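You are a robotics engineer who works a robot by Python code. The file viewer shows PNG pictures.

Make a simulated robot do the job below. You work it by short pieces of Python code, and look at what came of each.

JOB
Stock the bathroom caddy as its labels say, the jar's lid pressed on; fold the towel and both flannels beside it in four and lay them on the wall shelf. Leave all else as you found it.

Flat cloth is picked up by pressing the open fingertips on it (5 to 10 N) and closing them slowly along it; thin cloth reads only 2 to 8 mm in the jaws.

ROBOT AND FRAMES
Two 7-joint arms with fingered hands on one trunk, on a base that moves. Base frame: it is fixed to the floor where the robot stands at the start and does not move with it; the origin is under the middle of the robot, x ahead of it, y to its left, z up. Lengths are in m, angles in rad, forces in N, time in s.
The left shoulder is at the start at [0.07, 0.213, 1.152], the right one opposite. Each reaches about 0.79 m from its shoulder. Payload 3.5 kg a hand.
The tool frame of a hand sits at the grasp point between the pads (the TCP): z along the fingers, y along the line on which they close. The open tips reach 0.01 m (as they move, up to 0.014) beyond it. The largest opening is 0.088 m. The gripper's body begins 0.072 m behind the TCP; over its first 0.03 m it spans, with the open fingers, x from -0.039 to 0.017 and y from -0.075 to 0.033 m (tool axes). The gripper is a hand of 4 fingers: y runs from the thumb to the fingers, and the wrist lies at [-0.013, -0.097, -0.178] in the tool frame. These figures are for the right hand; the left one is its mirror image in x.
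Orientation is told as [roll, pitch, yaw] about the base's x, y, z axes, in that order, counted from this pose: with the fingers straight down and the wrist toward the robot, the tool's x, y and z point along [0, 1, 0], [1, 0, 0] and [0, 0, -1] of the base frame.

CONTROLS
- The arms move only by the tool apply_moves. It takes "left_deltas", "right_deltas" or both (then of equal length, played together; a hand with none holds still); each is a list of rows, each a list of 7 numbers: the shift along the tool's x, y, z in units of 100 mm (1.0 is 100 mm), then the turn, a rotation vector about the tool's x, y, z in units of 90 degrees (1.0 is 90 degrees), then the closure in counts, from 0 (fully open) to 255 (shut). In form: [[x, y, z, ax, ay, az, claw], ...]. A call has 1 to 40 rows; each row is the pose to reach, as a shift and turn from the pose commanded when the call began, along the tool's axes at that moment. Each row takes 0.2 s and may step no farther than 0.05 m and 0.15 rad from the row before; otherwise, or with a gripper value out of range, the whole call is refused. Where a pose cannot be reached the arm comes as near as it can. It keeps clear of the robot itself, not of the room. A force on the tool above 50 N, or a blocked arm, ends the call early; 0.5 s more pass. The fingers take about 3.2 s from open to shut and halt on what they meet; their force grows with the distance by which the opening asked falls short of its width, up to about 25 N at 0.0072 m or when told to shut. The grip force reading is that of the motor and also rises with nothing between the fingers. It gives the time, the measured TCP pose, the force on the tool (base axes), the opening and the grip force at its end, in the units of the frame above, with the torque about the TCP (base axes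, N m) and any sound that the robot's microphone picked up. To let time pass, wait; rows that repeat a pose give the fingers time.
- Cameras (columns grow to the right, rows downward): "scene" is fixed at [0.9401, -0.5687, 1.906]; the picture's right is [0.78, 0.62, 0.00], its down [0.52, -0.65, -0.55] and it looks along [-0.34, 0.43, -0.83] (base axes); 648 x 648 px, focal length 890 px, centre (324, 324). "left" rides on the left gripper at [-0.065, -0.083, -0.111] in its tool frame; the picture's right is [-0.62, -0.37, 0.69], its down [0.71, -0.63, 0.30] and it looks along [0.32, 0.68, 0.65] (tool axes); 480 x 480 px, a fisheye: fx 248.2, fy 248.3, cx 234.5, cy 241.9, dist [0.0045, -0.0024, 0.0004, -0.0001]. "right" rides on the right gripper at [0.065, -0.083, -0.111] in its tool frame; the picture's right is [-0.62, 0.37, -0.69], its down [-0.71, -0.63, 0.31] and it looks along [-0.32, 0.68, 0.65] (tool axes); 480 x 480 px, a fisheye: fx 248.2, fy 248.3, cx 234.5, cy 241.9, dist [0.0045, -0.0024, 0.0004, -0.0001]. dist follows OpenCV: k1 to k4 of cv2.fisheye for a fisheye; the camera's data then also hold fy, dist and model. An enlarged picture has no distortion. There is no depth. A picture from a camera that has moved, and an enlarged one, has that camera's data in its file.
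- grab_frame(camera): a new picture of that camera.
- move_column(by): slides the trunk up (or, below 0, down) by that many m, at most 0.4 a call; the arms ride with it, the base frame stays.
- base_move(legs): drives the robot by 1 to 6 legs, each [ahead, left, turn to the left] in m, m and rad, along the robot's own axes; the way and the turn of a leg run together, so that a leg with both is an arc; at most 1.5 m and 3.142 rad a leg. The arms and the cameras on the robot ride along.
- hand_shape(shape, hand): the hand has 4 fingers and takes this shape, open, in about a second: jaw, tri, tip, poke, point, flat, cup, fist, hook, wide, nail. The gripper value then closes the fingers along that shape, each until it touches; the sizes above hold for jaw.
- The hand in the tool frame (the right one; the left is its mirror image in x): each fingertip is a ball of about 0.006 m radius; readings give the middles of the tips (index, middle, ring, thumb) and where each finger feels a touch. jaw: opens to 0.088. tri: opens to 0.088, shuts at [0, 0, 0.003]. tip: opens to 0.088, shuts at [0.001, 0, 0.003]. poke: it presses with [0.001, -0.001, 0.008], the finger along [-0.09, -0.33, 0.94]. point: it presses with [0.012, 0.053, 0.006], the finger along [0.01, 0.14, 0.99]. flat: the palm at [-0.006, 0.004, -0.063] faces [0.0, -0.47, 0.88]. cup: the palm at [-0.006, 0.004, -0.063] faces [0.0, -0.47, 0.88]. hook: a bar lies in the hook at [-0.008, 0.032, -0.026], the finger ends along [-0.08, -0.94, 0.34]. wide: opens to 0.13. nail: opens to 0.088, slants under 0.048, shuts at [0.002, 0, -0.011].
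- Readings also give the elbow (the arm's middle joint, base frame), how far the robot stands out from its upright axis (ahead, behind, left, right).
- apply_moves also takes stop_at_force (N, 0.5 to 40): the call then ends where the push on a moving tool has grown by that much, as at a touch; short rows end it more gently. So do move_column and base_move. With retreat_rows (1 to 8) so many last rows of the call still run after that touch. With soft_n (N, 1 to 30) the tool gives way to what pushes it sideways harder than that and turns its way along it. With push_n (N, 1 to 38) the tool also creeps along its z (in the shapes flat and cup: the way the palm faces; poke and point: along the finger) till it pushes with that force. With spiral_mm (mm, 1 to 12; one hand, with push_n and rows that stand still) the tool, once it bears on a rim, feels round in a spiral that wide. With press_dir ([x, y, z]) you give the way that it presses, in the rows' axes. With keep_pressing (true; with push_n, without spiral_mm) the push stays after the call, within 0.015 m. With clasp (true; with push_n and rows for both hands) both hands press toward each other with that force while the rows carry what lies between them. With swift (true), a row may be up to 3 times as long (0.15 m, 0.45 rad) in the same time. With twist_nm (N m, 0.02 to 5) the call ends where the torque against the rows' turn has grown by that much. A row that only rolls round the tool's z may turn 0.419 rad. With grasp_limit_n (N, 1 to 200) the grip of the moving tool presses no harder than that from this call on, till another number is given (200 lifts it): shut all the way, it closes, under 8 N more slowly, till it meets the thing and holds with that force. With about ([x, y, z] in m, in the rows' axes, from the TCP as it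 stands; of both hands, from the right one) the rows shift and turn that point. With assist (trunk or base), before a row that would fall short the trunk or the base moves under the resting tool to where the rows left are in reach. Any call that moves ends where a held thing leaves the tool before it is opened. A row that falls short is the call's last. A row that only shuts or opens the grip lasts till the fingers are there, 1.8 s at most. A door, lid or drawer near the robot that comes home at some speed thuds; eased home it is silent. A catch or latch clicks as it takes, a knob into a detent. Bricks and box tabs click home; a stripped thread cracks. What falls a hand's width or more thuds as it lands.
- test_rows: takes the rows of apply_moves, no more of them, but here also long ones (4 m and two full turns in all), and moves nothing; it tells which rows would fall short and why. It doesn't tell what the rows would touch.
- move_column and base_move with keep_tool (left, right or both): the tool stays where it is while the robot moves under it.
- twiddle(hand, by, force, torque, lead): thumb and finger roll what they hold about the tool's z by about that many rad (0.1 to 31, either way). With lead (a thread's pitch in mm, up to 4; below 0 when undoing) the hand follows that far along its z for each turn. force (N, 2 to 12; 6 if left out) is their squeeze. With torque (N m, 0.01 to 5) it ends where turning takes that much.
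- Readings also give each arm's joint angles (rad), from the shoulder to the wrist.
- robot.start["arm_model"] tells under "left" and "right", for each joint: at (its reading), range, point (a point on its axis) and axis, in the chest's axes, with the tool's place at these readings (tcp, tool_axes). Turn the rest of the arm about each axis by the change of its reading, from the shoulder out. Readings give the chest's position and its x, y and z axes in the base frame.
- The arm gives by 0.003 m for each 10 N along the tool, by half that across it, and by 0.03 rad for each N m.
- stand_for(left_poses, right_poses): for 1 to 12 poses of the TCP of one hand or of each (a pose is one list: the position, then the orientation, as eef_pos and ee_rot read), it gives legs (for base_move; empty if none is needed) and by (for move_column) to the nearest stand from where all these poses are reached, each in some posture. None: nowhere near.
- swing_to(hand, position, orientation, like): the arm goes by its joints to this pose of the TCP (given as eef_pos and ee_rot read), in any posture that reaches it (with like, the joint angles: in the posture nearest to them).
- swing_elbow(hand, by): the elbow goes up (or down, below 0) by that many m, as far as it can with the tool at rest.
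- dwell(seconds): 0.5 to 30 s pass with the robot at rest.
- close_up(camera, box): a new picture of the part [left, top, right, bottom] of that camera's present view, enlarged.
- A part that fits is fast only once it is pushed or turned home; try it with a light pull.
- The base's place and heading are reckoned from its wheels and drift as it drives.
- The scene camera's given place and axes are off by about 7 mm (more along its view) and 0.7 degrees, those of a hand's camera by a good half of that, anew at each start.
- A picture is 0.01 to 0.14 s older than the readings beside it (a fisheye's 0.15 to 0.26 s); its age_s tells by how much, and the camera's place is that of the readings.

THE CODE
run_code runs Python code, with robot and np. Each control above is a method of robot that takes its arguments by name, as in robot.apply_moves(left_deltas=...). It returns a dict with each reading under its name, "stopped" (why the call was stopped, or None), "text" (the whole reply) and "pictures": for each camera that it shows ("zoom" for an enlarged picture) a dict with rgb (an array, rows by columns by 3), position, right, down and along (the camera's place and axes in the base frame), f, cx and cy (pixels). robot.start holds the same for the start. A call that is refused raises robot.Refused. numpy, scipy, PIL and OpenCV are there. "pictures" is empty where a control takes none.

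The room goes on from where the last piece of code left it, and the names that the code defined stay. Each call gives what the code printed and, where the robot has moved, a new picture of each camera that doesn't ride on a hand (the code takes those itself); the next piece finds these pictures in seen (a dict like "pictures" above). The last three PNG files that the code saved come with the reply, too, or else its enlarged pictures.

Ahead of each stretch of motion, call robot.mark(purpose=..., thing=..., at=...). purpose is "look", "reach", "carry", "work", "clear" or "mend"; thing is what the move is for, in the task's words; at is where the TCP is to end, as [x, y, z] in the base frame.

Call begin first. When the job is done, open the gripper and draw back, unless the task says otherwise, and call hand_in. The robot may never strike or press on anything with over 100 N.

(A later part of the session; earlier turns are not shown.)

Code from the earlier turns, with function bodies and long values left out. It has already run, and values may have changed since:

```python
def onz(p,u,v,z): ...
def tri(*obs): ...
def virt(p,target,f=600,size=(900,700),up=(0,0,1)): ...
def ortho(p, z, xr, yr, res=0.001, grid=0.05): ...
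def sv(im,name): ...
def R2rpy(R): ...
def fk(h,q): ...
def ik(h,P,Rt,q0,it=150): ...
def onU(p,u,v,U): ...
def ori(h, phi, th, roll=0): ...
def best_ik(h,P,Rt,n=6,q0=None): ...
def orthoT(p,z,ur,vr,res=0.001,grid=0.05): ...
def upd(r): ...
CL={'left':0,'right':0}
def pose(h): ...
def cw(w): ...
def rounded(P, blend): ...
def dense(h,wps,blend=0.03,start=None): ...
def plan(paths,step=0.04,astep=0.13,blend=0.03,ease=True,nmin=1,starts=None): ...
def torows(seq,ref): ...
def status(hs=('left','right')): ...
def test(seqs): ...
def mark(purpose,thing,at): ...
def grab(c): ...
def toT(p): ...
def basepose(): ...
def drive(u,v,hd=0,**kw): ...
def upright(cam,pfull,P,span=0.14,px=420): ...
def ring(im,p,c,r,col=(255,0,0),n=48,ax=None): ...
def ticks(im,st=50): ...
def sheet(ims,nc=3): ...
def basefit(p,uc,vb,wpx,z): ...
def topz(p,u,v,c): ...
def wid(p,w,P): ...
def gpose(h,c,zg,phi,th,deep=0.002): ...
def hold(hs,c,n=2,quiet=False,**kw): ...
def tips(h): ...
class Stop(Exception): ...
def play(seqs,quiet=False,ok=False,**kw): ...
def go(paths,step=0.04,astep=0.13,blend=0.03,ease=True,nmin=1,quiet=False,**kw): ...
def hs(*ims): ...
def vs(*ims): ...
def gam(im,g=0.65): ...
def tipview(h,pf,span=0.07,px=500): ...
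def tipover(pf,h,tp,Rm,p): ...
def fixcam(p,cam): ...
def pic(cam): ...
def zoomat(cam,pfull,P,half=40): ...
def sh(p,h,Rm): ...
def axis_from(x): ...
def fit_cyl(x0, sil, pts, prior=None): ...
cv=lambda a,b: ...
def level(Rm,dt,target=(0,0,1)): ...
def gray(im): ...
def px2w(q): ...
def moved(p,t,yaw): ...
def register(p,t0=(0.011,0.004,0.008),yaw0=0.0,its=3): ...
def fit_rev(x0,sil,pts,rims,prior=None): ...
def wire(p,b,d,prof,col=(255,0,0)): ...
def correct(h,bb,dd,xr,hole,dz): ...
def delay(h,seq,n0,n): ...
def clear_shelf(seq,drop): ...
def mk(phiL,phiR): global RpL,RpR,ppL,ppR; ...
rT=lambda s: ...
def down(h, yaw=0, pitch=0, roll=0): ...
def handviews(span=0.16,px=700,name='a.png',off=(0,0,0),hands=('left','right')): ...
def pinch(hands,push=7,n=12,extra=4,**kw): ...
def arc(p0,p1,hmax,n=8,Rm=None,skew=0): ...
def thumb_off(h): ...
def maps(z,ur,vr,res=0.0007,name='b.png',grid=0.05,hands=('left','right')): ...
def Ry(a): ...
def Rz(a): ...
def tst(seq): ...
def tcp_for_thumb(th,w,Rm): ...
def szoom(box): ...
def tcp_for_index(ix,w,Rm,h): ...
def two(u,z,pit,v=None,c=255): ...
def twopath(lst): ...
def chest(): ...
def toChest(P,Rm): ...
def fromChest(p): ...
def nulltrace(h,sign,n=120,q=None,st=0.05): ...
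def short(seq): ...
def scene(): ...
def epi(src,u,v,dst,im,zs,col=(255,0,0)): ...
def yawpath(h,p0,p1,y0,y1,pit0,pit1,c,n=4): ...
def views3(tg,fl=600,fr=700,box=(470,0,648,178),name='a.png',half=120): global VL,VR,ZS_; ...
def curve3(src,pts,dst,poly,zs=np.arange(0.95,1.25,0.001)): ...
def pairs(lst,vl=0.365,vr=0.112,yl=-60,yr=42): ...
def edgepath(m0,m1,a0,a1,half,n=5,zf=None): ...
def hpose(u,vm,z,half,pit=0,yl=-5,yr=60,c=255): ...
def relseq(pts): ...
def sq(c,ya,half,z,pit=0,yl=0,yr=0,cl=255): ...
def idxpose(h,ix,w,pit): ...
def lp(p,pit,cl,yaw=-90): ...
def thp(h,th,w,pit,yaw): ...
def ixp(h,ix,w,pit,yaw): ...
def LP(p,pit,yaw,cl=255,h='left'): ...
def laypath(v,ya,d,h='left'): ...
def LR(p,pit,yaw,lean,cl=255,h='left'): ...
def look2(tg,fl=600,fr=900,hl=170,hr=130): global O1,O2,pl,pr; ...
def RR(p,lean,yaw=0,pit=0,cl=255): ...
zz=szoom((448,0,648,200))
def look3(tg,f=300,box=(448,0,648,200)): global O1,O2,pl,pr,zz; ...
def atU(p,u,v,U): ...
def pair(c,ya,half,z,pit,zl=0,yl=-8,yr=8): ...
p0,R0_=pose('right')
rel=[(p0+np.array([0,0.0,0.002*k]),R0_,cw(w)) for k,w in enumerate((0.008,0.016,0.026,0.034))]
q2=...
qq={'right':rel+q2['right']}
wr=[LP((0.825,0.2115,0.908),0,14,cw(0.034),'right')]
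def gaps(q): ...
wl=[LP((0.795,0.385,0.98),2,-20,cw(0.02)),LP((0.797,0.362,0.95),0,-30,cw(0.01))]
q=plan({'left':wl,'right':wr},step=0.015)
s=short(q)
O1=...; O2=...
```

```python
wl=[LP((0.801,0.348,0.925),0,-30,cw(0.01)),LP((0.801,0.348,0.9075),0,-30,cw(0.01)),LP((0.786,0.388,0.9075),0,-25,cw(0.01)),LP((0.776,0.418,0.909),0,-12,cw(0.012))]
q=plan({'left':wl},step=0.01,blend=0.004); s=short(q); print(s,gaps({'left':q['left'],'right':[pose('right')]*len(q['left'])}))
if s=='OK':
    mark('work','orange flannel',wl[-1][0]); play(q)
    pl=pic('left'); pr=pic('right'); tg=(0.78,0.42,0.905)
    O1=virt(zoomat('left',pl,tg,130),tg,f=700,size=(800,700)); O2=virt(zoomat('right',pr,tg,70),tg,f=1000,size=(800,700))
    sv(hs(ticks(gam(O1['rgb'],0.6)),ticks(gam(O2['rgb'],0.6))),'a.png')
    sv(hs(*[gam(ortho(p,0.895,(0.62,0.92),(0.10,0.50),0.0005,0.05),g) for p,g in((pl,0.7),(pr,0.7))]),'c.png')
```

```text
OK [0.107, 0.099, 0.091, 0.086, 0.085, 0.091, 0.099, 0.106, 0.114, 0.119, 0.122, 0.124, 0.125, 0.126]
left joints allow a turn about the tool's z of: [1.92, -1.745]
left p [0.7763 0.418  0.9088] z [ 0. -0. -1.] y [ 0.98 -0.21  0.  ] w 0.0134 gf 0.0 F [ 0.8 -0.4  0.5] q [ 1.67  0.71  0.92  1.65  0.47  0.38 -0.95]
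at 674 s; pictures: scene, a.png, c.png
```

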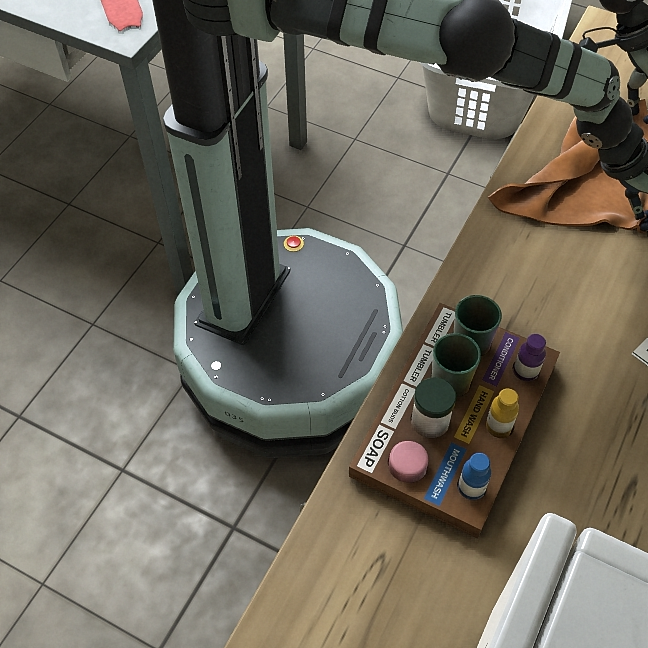

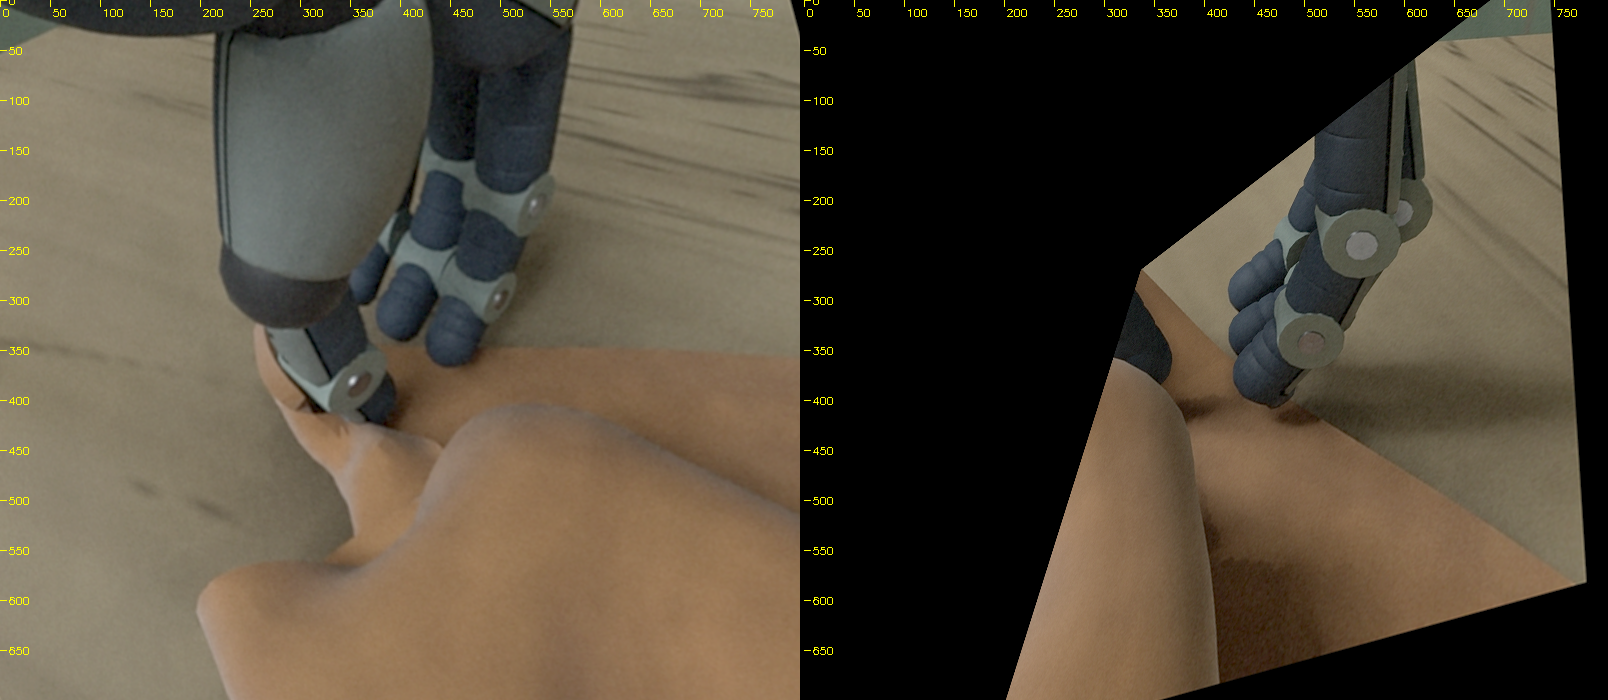

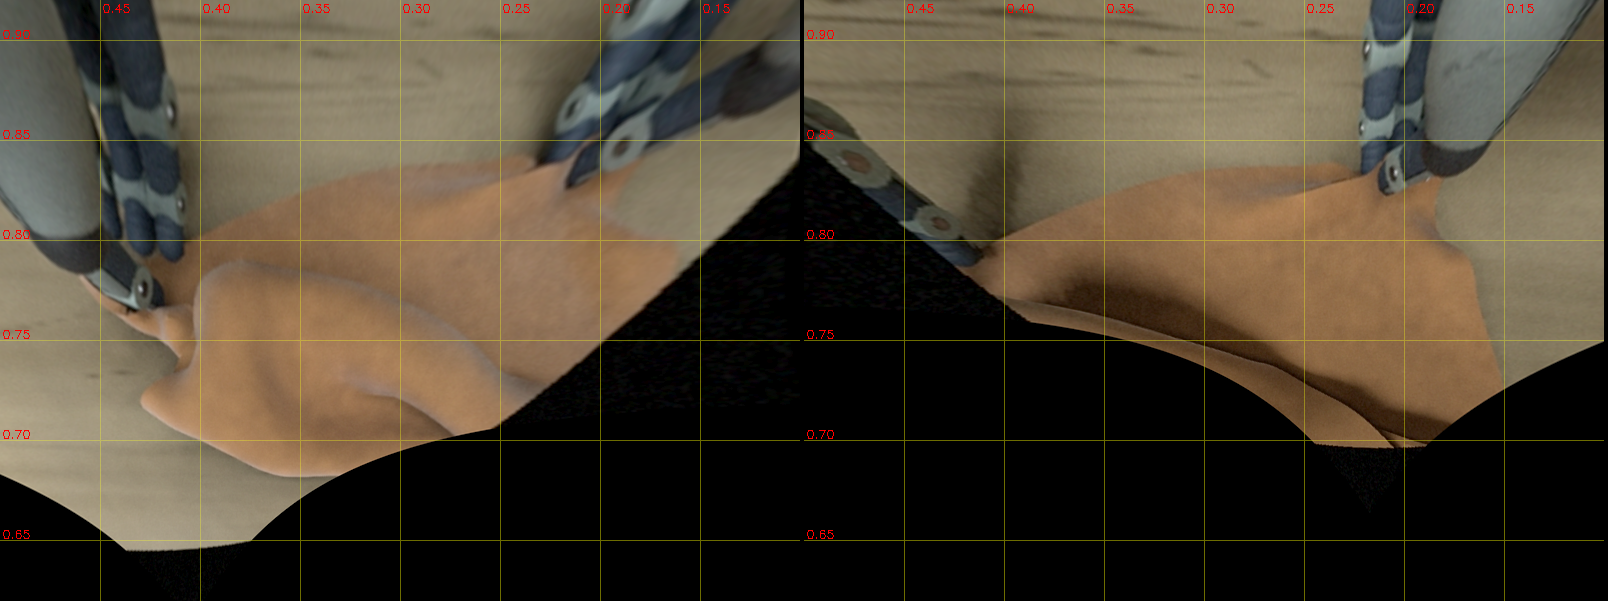

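```python
wl=[ixp('left',(0.779,0.424,0.9025),0.012,-4,22)]
q=plan({'left':wl},step=0.01,astep=0.13)
op=[ixp('left',(0.779,0.424,0.8995),w,-5,22) for w in (0.012,0.018,0.024,0.029,0.033)]
qq={'left':q['left']+op}; s=short(qq); print(s)
if s=='OK':
    play(qq); print(tips('left'))
    pl=pic('left'); pr=pic('right'); tg=(0.76,0.42,0.905)
    O1=virt(zoomat('left',pl,tg,130),tg,f=800,size=(800,700)); O2=virt(zoomat('right',pr,tg,70),tg,f=1000,size=(800,700))
    sv(hs(ticks(gam(O1['rgb'],0.6)),ticks(gam(O2['rgb'],0.6))),'a.png')
    sv(hs(*[gam(ortho(p,0.895,(0.62,0.92),(0.10,0.50),0.0005,0.05),g) for p,g in((pl,0.7),(pr,0.7))]),'c.png')
```

```text
OK
left joints allow a turn about the tool's z of: [2.443, -1.222]
left p [0.7569 0.4204 0.9047] z [-0.08 -0.02 -1.  ] y [ 0.92  0.37 -0.09] w 0.0304 gf 0.0 F [ 0.8 -0.1  0.6] q [ 1.62  0.55  1.08  1.61  1.03  0.54 -0.14]
[[0.7796 0.4236 0.899 ]
 [0.7738 0.4369 0.8992]
 [0.7688 0.4508 0.9029]
 [0.7349 0.4114 0.9035]]
at 676 s; pictures: scene, a.png, c.png
```

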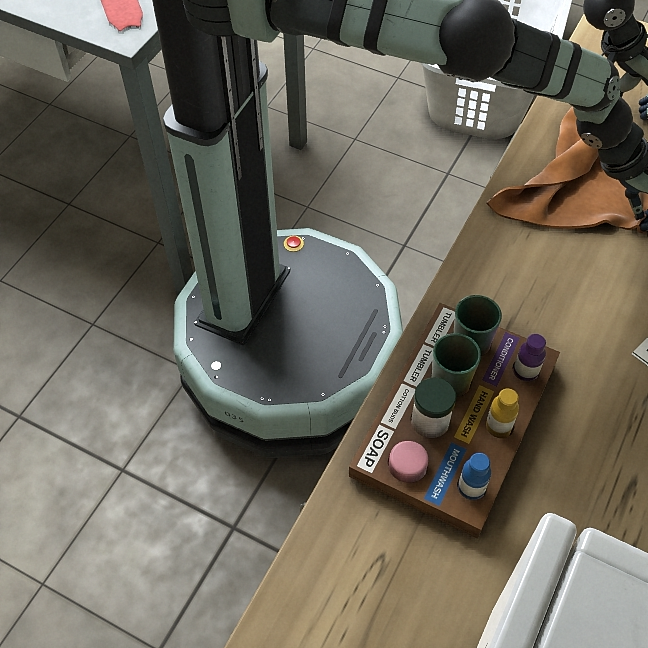

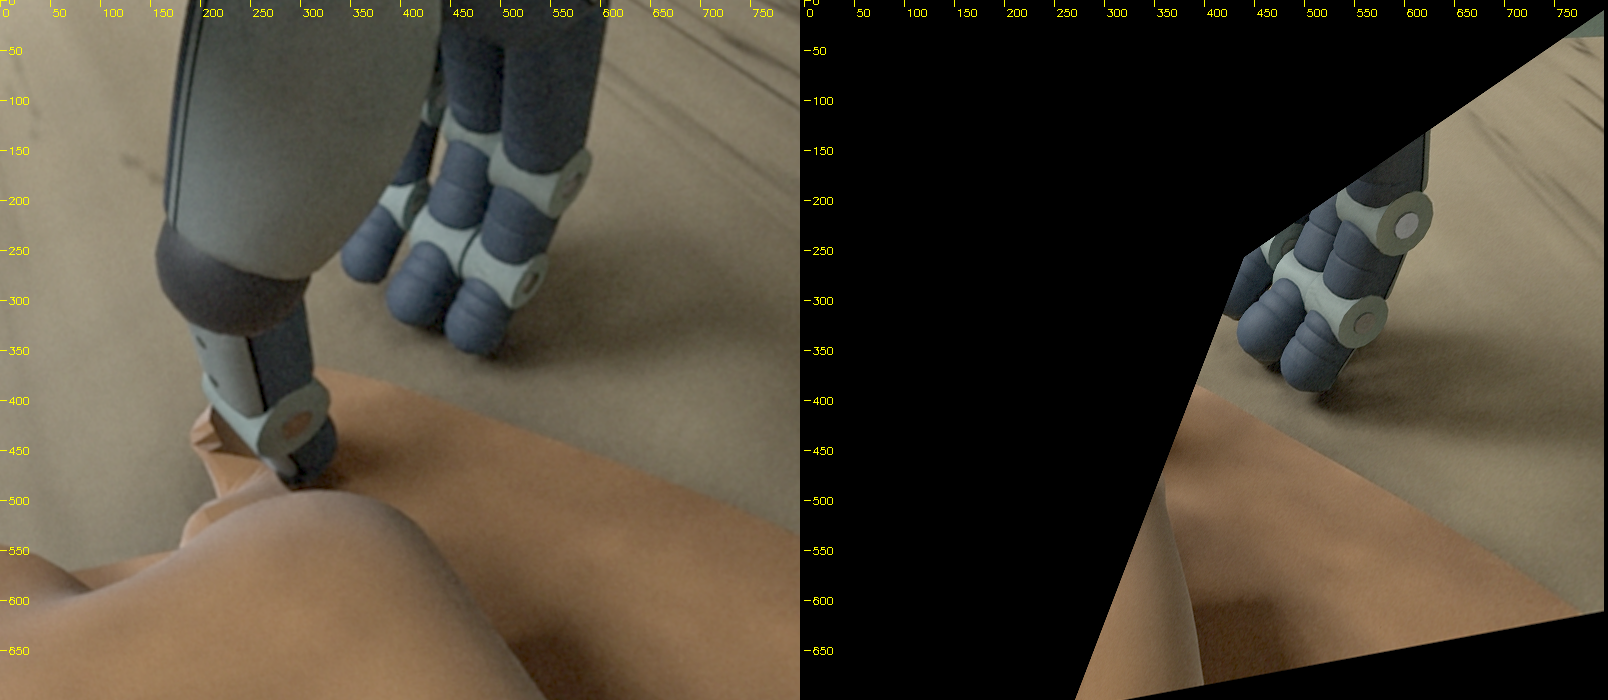

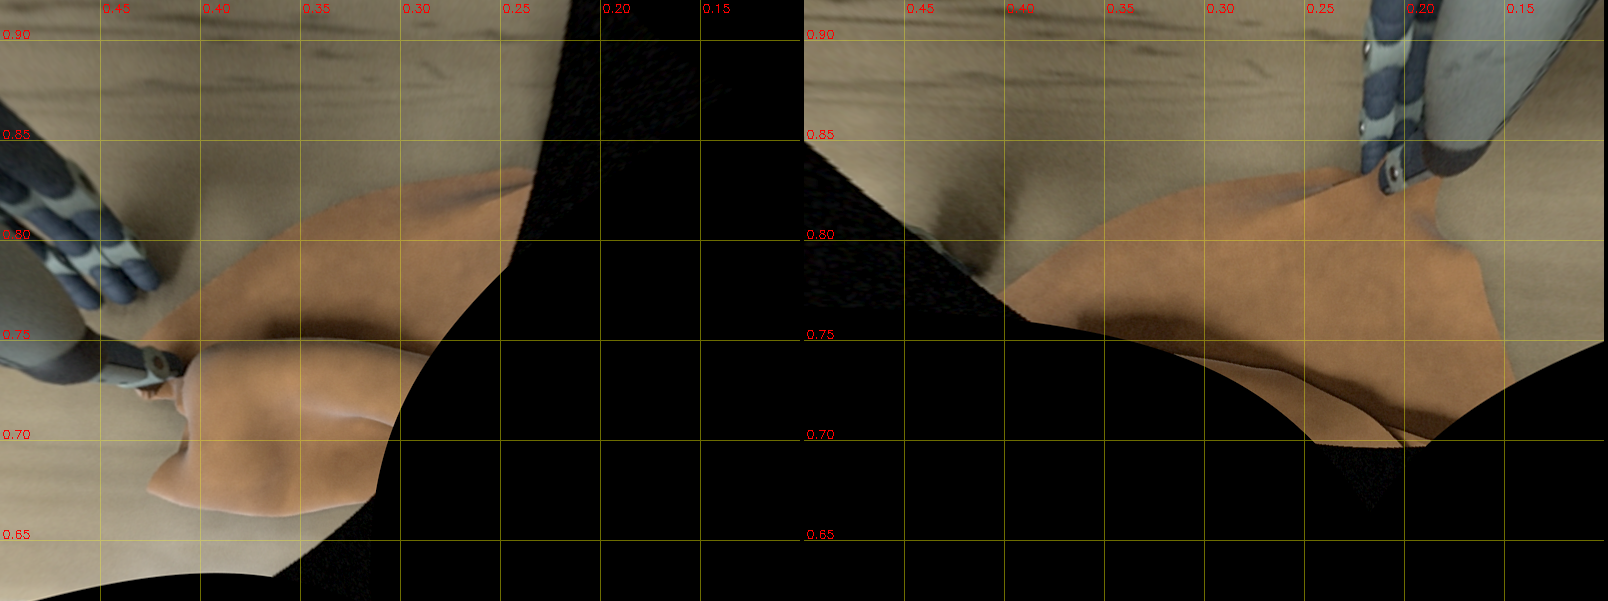

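```python
print([onz(O1,u,v,0.894).round(3) for u,v in((320,368),(420,392),(560,445),(700,497))])
th=np.array([0.735,0.4125,0.9055])
wl=[thp('left',th+(0,0,0.001),0.016,-6,30),thp('left',th,0.004,-8,36)]
q=plan({'left':wl},step=0.01,astep=0.1,nmin=5,ease=False); q['left']+=[q['left'][-1]]*2
s=short(q); print(s)
if s=='OK':
    play(q); hold('left',CL['left'],5,push_n=3); print(tips('left'))
    pl=pic('left'); tg=(0.745,0.42,0.90)
    O1=virt(zoomat('left',pl,tg,100),tg,f=1000,size=(800,700)); sv(ticks(gam(O1['rgb'],0.6)),'a.png')
```

```text
[array([0.748, 0.432, 0.894]), array([0.763, 0.417, 0.894]), array([0.779, 0.394, 0.894]), array([0.794, 0.374, 0.894])]
OK
left joints allow a turn about the tool's z of: [2.967, -1.047]
left p [0.743  0.4175 0.9064] z [-0.11 -0.09 -0.99] y [ 0.8   0.58 -0.14] w 0.0045 gf 7.4 F [ 0.7 -0.4  2.2] q [1.6  0.49 1.13 1.58 1.21 0.48 0.16]
left p [0.7421 0.4173 0.9038] z [-0.11 -0.09 -0.99] y [ 0.8   0.58 -0.14] w 0.0035 gf 0.4 F [ 0.8 -0.1  1.5] q [1.6  0.49 1.12 1.58 1.21 0.49 0.16]
[[0.7496 0.4164 0.9004]
 [0.7418 0.4282 0.8998]
 [0.7308 0.4369 0.9019]
 [0.7377 0.4144 0.903 ]]
at 679 s; pictures: scene, a.png
```

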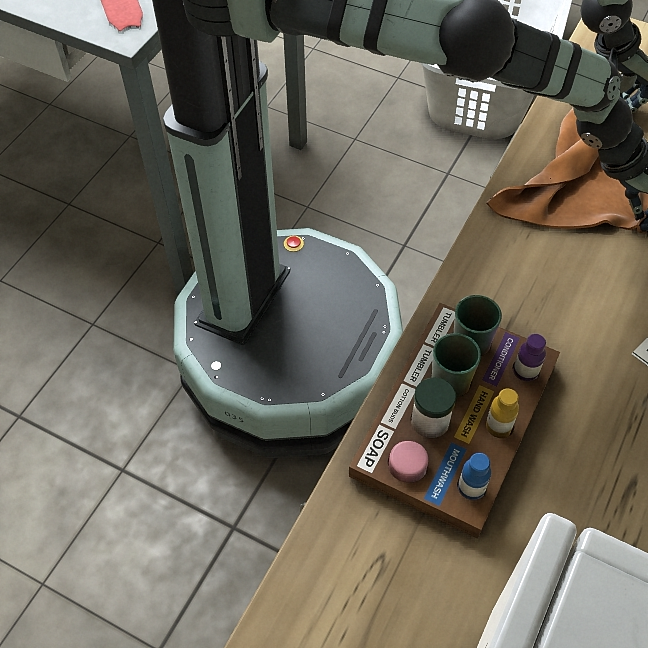

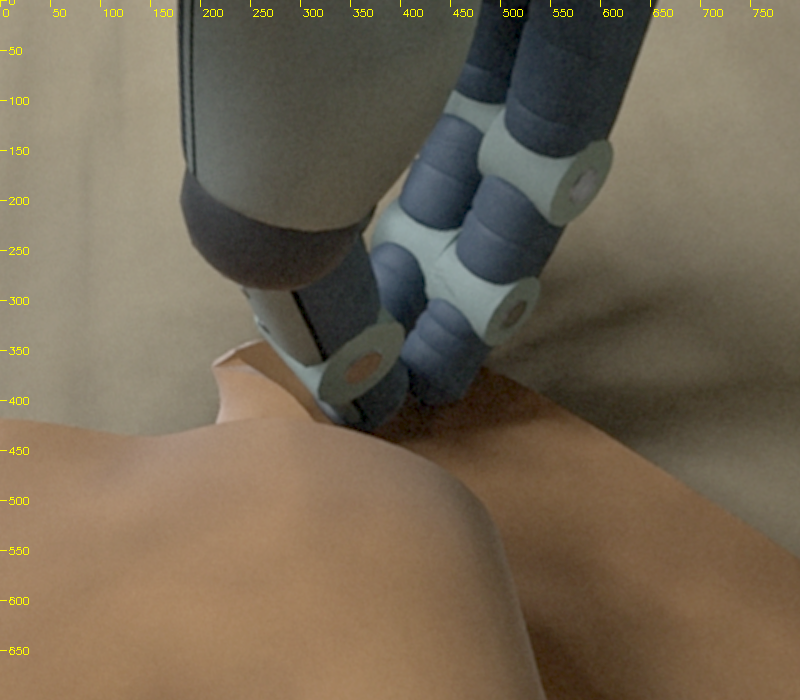

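```python
rows=[[0,0,0,0,0,0,int(CL['left'])]]*2+[[0,0,0,0,0,0,int(cw(w))] for w in np.linspace(0.004,0.034,8)[1:]]+[[0,0,0,0,0,0,int(cw(0.034))]]*2
r=upd(robot.apply_moves(left_deltas=rows,push_n=4)); CL['left']=rows[-1][-1]; print(r['stopped']); status(['left']); print(tips('left'))
pl=pic('left'); tg=(0.745,0.42,0.90)
O1=virt(zoomat('left',pl,tg,120),tg,f=900,size=(800,700)); sv(hs(ticks(gam(O1['rgb'],0.6)),gam(pl['rgb'])),'a.png')
```

```text
None
left p [0.7421 0.4172 0.9058] z [-0.11 -0.08 -0.99] y [ 0.81  0.58 -0.14] w 0.0304 gf 0.1 F [ 0.6 -0.9  3.5] q [1.6  0.49 1.12 1.58 1.21 0.48 0.16]
[[0.7611 0.4253 0.9005]
 [0.754  0.4371 0.9001]
 [0.7471 0.449  0.9017]
 [0.7238 0.4045 0.9068]]
at 683 s; pictures: scene, a.png
```

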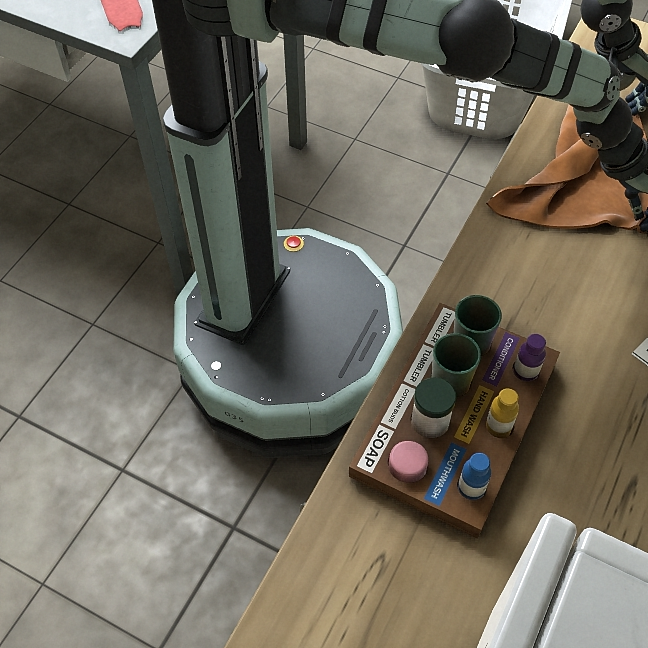

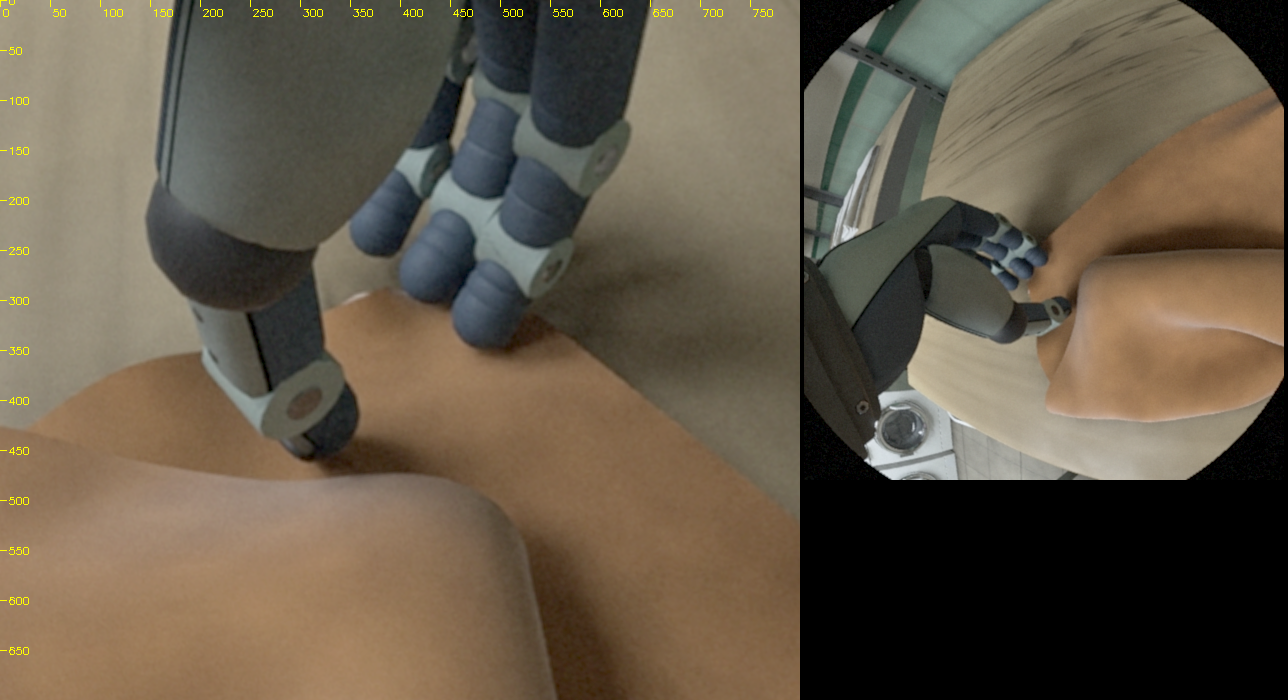

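```python
ix=tips('left')[0]
qq={'left':[ixp('left',ix,0.034,p_,36) for p_ in (-4,0,0,0)]}
mark('reach','orange flannel',qq['left'][-1][0]); play(qq,push_n=7); print(tips('left'))
pinch(['left'],push=7,n=8)
pl=pic('left'); pr=pic('right'); tg=(0.745,0.42,0.90)
O1=virt(zoomat('left',pl,tg,120),tg,f=900,size=(800,700)); sv(hs(ticks(gam(O1['rgb'],0.6)),gam(pl['rgb']),gam(pr['rgb'])),'a.png'); status()
```

```text
left joints allow a turn about the tool's z of: [4.712, -1.222]
left p [0.7403 0.4154 0.9028] z [ 0. -0. -1.] y [0.81 0.59 0.  ] w 0.0346 gf 0.1 F [ 0.8 -0.6  5.8] q [1.59 0.43 1.08 1.64 1.28 0.64 0.33]
[[0.7626 0.426  0.8992]
 [0.7538 0.4368 0.8996]
 [0.7453 0.4474 0.9019]
 [0.7213 0.4009 0.9003]]
left [[-0.0065, 0.0082, 0.0018], [0.0094, 0.01, 0.0022], [0.0226, 0.0059, 0.0006], [-0.0015, -0.0033, 0.0]] None
None
left p [0.7396 0.416  0.9017] z [ 0. -0. -1.] y [0.81 0.59 0.  ] w 0.008 gf 25.3 F [0.4 0.3 7.2] q [1.58 0.43 1.08 1.63 1.28 0.64 0.33]
left p [0.7396 0.416  0.9017] z [ 0. -0. -1.] y [0.81 0.59 0.  ] w 0.008 gf 25.3 F [0.4 0.3 7.2] q [1.58 0.43 1.08 1.63 1.28 0.64 0.33]
right p [0.825  0.212  0.9026] z [ 0.  0. -1.] y [0.97 0.24 0.  ] w 0.0058 gf 25.0 F [ 0.2 -0.4  6.5] q [ 1.66 -0.    0.79  1.17  0.53  0.2  -0.52]
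at 688 s; pictures: scene, a.png
```

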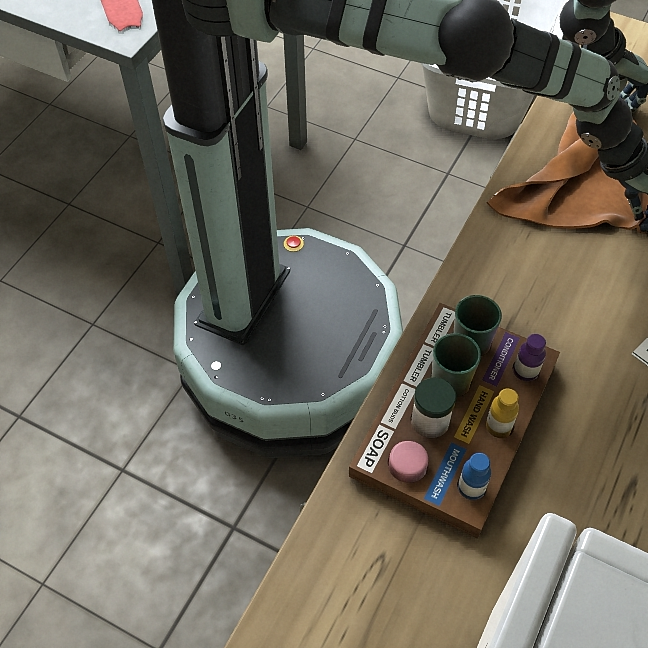

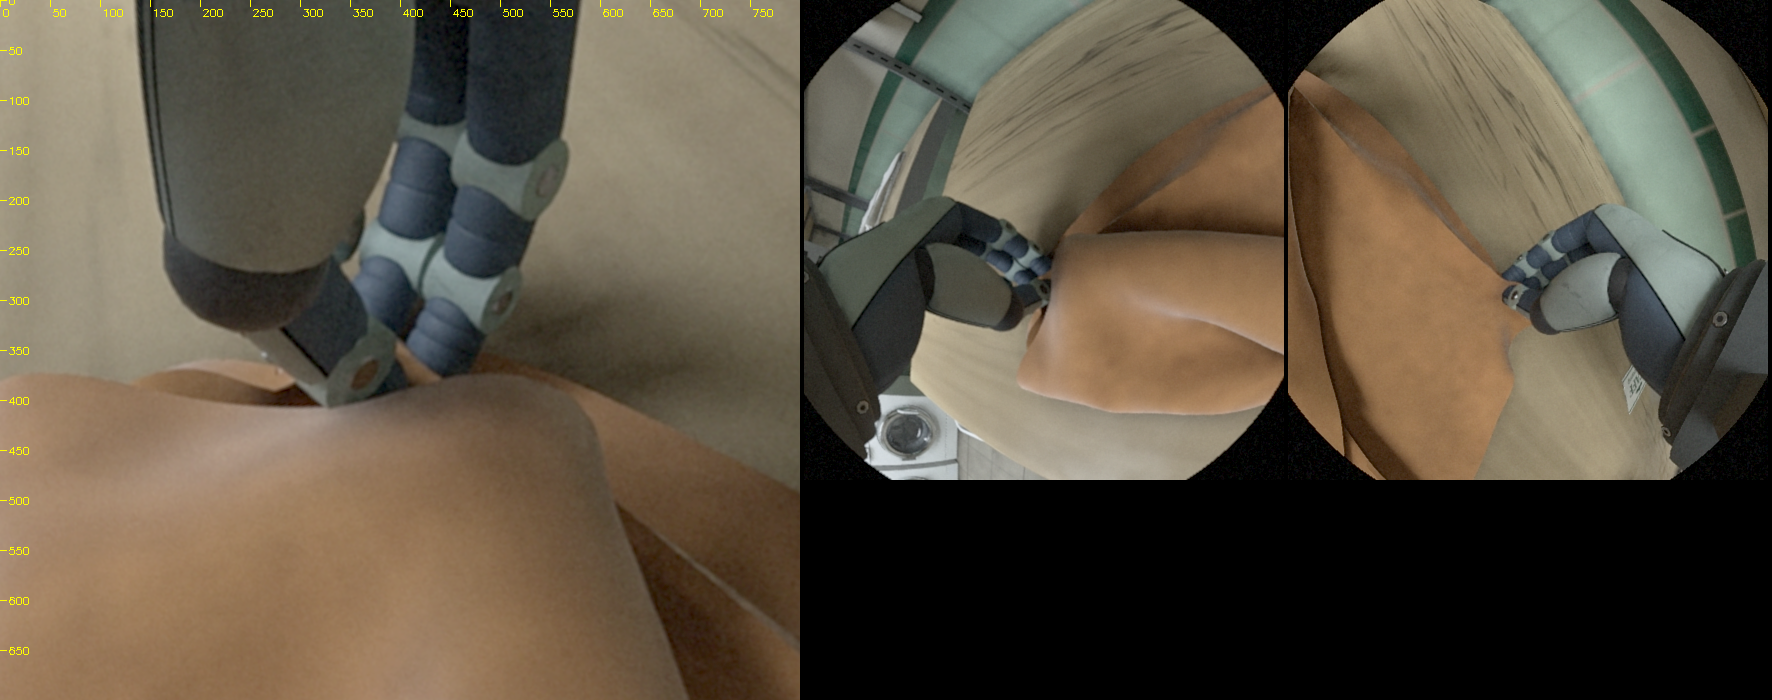

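```python
pts=[sq((0.782,0.312),22,0.111,0.93,0,10,-6),sq((0.765,0.295),14,0.113,1.02,0,3,-1),sq((0.72,0.272),4,0.114,1.11,-3,-3,3),sq((0.69,0.265),0,0.114,1.155,-5,-4,4)]
q=plan(twopath(pts),step=0.025,blend=0.02); s=short(q); print(s,gaps(q))
if s=='OK':
    mark('work','orange flannel',(0.69,0.265,1.155)); play(q); look3((0.69,0.265,1.02),330,(448,0,648,240))
```

```text
OK [0.066, 0.071, 0.076, 0.081, 0.086, 0.091, 0.094, 0.097, 0.101, 0.105, 0.108, 0.109, 0.109, 0.11]
left joints allow a turn about the tool's z of: [3.84, -1.745]|right joints allow a turn about the tool's z of: [1.047, -3.84]
left p [0.6918 0.3773 1.1524] z [-0.09  0.   -1.  ] y [ 0.99 -0.07 -0.09] w 0.0026 gf 25.2 F [ 0.7 -2.9 -0.1] q [ 2.31  0.7   1.16  2.06  1.2   0.   -0.29]
right p [0.6906 0.1507 1.1523] z [-0.08 -0.   -1.  ] y [ 0.99  0.07 -0.08] w 0.0058 gf 25.0 F [0.4 1.4 0.4] q [ 2.39  0.33  1.06  1.98  1.05 -0.06 -0.02]
at 693 s; pictures: scene, a.png, b.png
```

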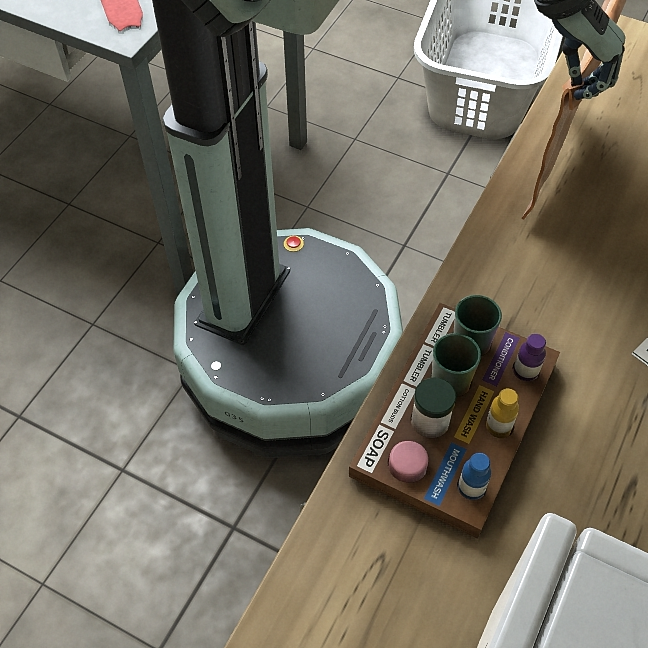

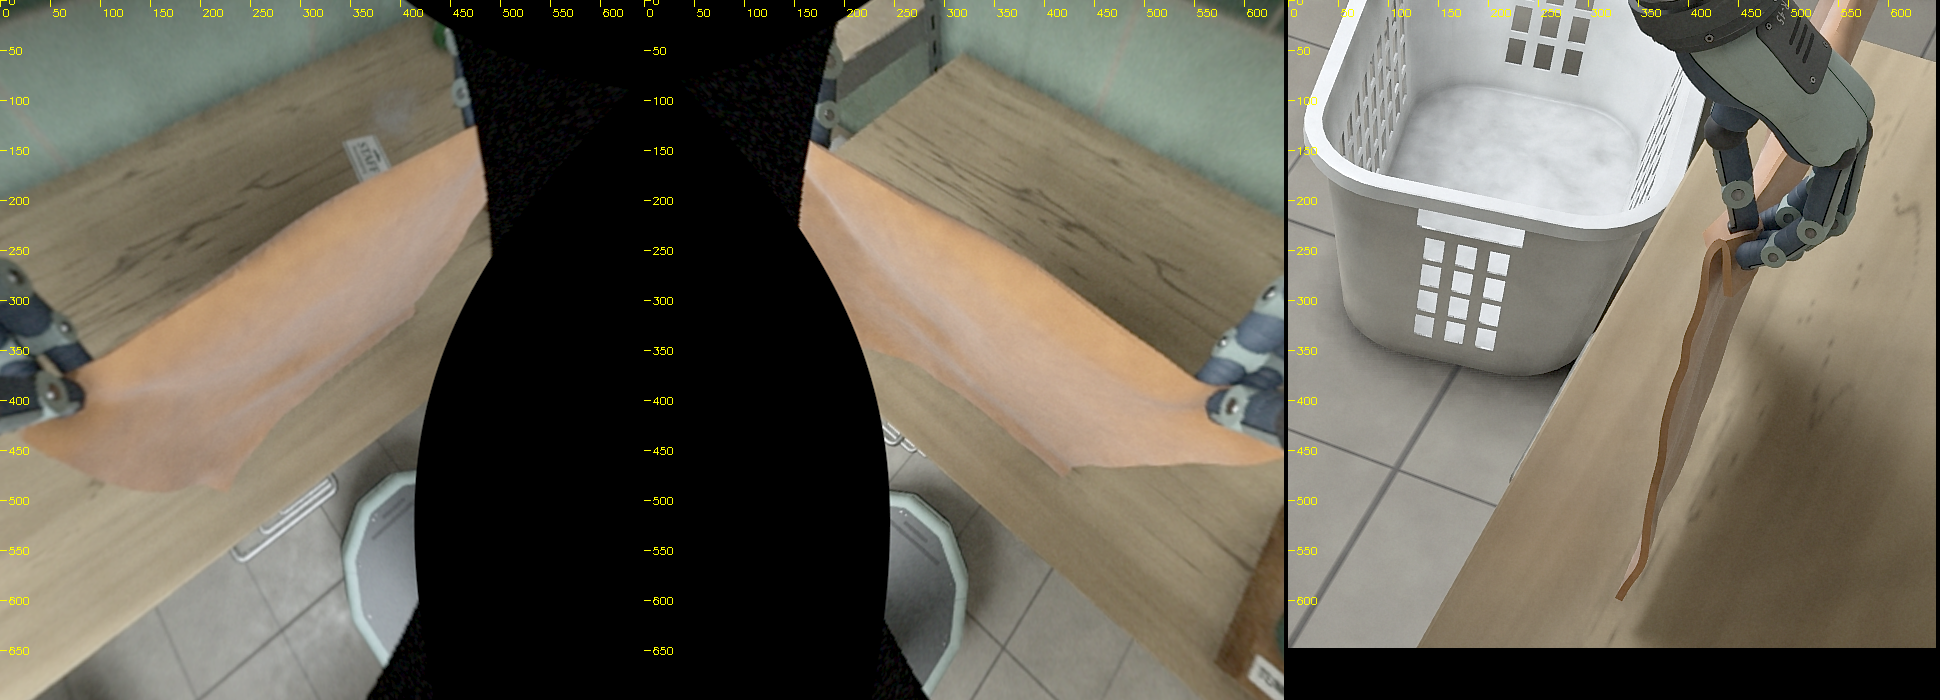

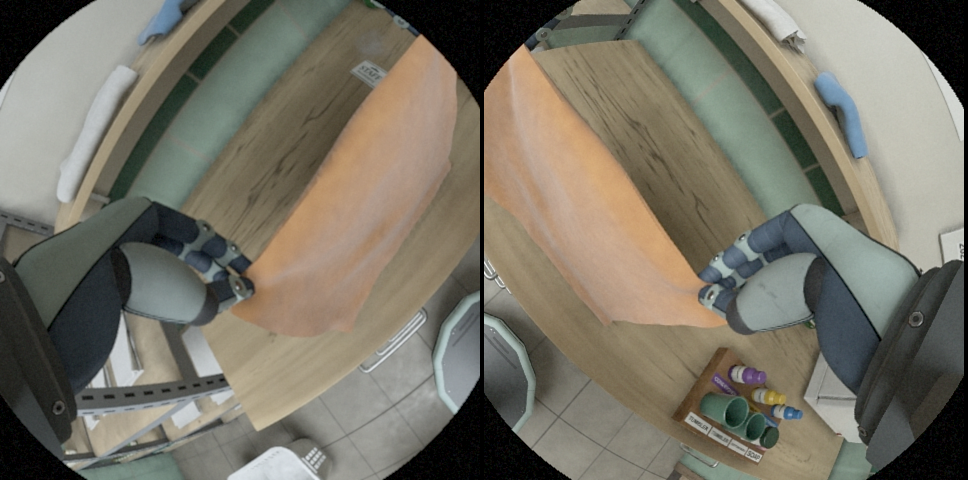

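```python
print('R',tri((O2,1068-644,476),(zz,1620-1288,600)), tri((O1,413,316),(zz,1620-1288,600)), tri((O1,413,316),(O2,1068-644,476)))
for U in (0.67,0.68,0.69): print(U,atU(O1,225,490,U).round(3),atU(zz,1620-1288,600,U).round(3))
tp=tips('right'); print(onz(zz,1745-1288,222,tp[3][2])-tp[3])
```

```text
R (array([0.6829, 0.1223, 0.9035]), [0.0055, 0.0055]) (array([0.6905, 0.1224, 0.9062]), [0.0022, 0.0022]) (array([0.6846, 0.123 , 0.9077]), [0.0077, 0.0077])
0.67 [0.67  0.421 0.838] [0.67  0.255 0.756]
0.68 [0.68  0.439 0.76 ] [0.68  0.183 0.837]
0.69 [0.69  0.458 0.682] [0.69  0.11  0.919]
[ 0.0021 -0.0067  0.    ]
at 693 s; pictures: none, as the robot has not moved
```

```python
hf=0.1115
pts=[sq((0.688,0.265),0,hf,1.130,-5,-3,3),sq((0.715,0.265),0,hf,1.108,-5,-3,3),sq((0.765,0.265),0,hf,1.062,-5,-2,2),sq((0.81,0.265),0,hf,1.02,-3,-2,2),sq((0.828,0.265),0,hf,0.992,0,-2,2)]
q=plan(twopath(pts),step=0.016,blend=0.012); s=short(q); print(s)
if s=='OK':
    mark('work','orange flannel',(0.828,0.265,0.992)); play(q); look3((0.75,0.265,0.90),330,(470,60,648,260))
    sv(hs(*[gam(ortho(p,0.893,(0.60,0.90),(0.08,0.46),0.0006,0.05),g) for p,g in((zz,0.6),(pl,0.7),(pr,0.7))]),'c.png')
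```

```text
OK
left joints allow a turn about the tool's z of: [1.745, -1.222]|right joints allow a turn about the tool's z of: [0.873, -1.745]
left p [0.8282 0.3781 0.9927] z [-0. -0. -1.] y [ 1.   -0.03 -0.  ] w 0.0022 gf 24.7 F [ 0.4 -0.8  0.1] q [ 1.84  0.49  0.97  1.51  0.76  0.27 -0.59]
right p [0.8267 0.1538 0.99  ] z [-0.01  0.   -1.  ] y [ 1.    0.04 -0.01] w 0.0058 gf 24.7 F [-0.3 -0.7  0.7] q [ 1.9   0.13  0.82  1.4   0.72  0.18 -0.3 ]
at 697 s; pictures: scene, a.png, b.png, c.png
```

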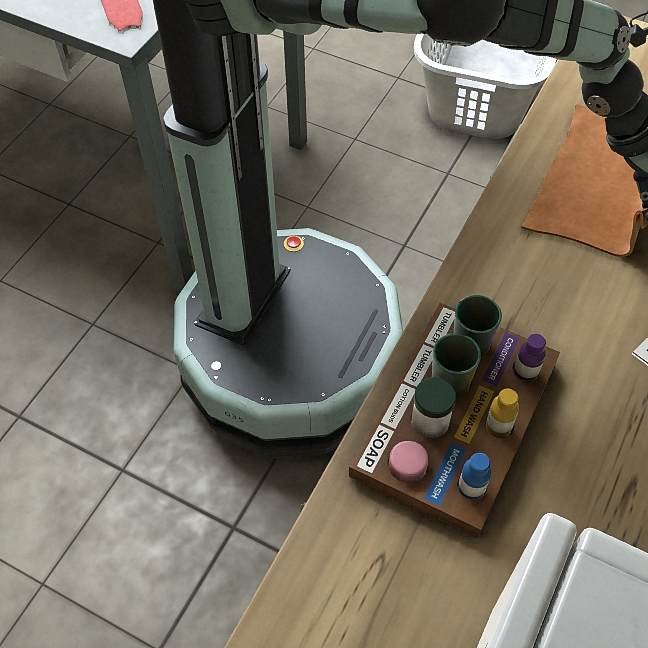

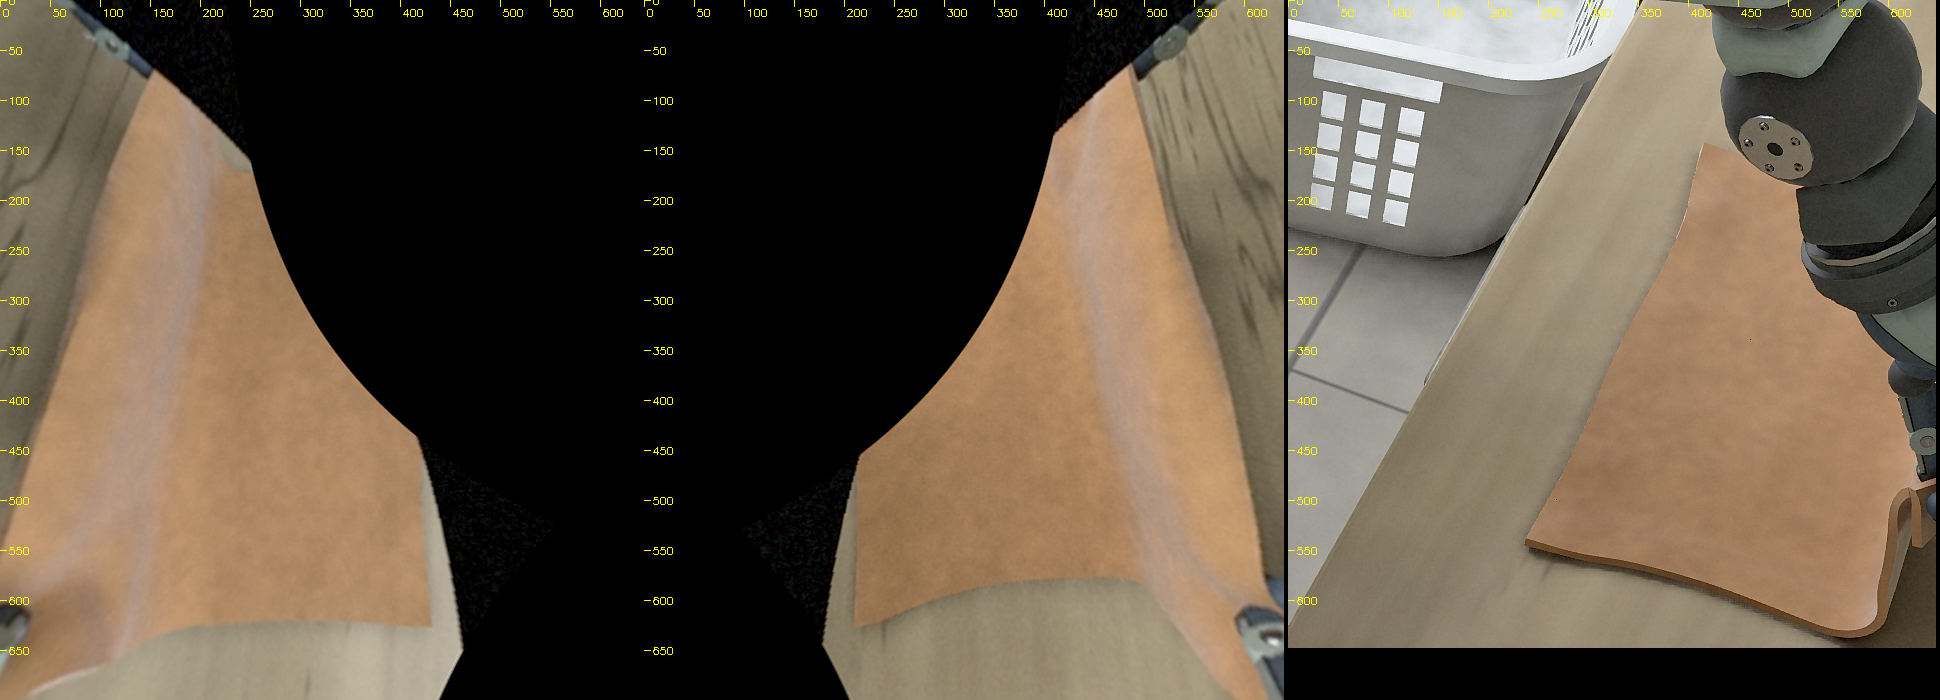

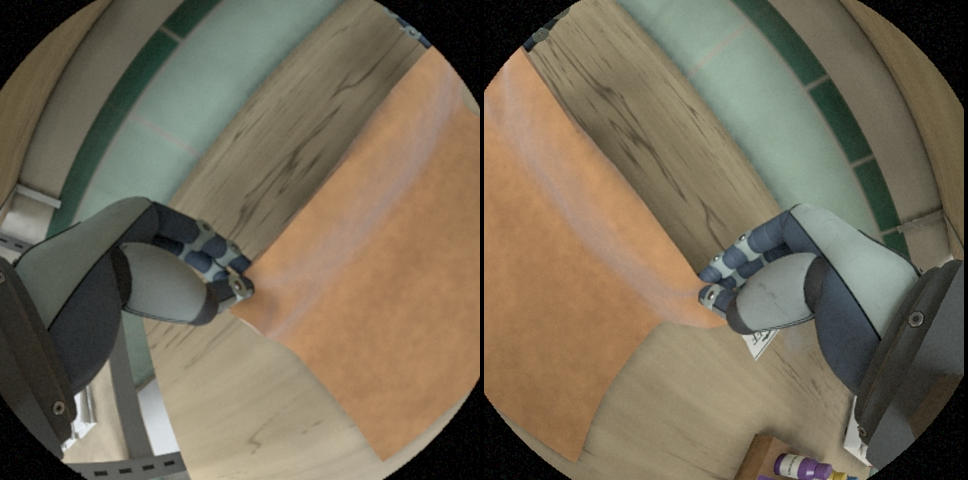

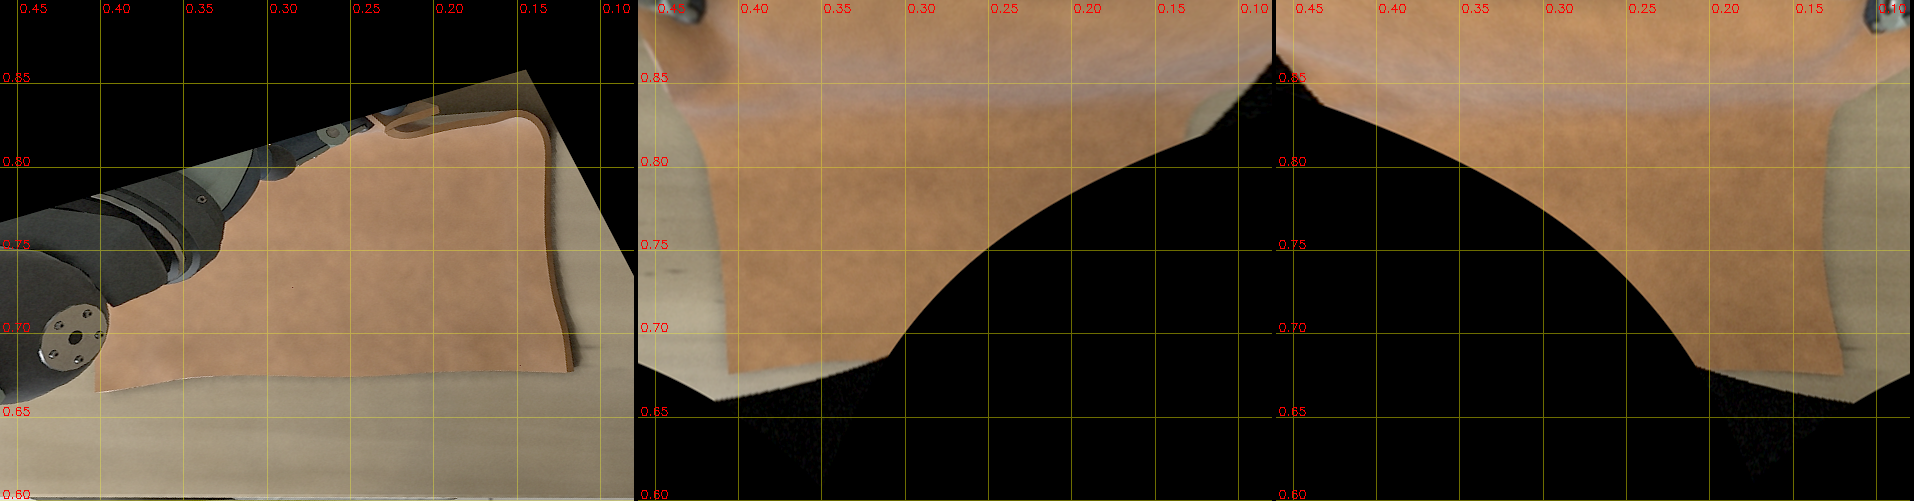

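```python
pts=[sq((0.80,0.265),0,hf,0.985,10,-2,2),sq((0.765,0.265),0,hf,0.965,24,-2,2),sq((0.740,0.265),0,hf,0.938,36,-1,1),sq((0.730,0.265),0,hf,0.918,42,0,0)]
q=plan(twopath(pts),step=0.015,astep=0.09,blend=0.01); s=short(q); print(s)
if s=='OK':
    mark('work','orange flannel',(0.73,0.265,0.918)); play(q)
    views3((0.72,0.26,0.90),fl=450,fr=450,box=(490,80,648,268),half=200); zz=ZS_
    sv(gam(ortho(zz,0.9,(0.62,0.88),(0.08,0.46),0.0005,0.05),0.6),'c.png')
```

```text
OK
left joints allow a turn about the tool's z of: [0.349, -2.793]|right joints allow a turn about the tool's z of: [1.571, -0.524]
left p [0.7298 0.3768 0.9174] z [ 0.67 -0.   -0.74] y [ 0.74 -0.    0.67] w 0.0022 gf 25.3 F [1.9 0.5 1.4] q [ 1.66 -0.08 -0.08  1.91 -0.7   1.65 -0.6 ]
right p [0.7304 0.1537 0.9179] z [ 0.67 -0.   -0.75] y [ 0.75 -0.01  0.67] w 0.0051 gf 25.3 F [-0.6 -0.7 -1.7] q [1.36 0.16 0.94 1.74 1.14 1.69 0.2 ]
at 700 s; pictures: scene, a.png, b.png, c.png
```

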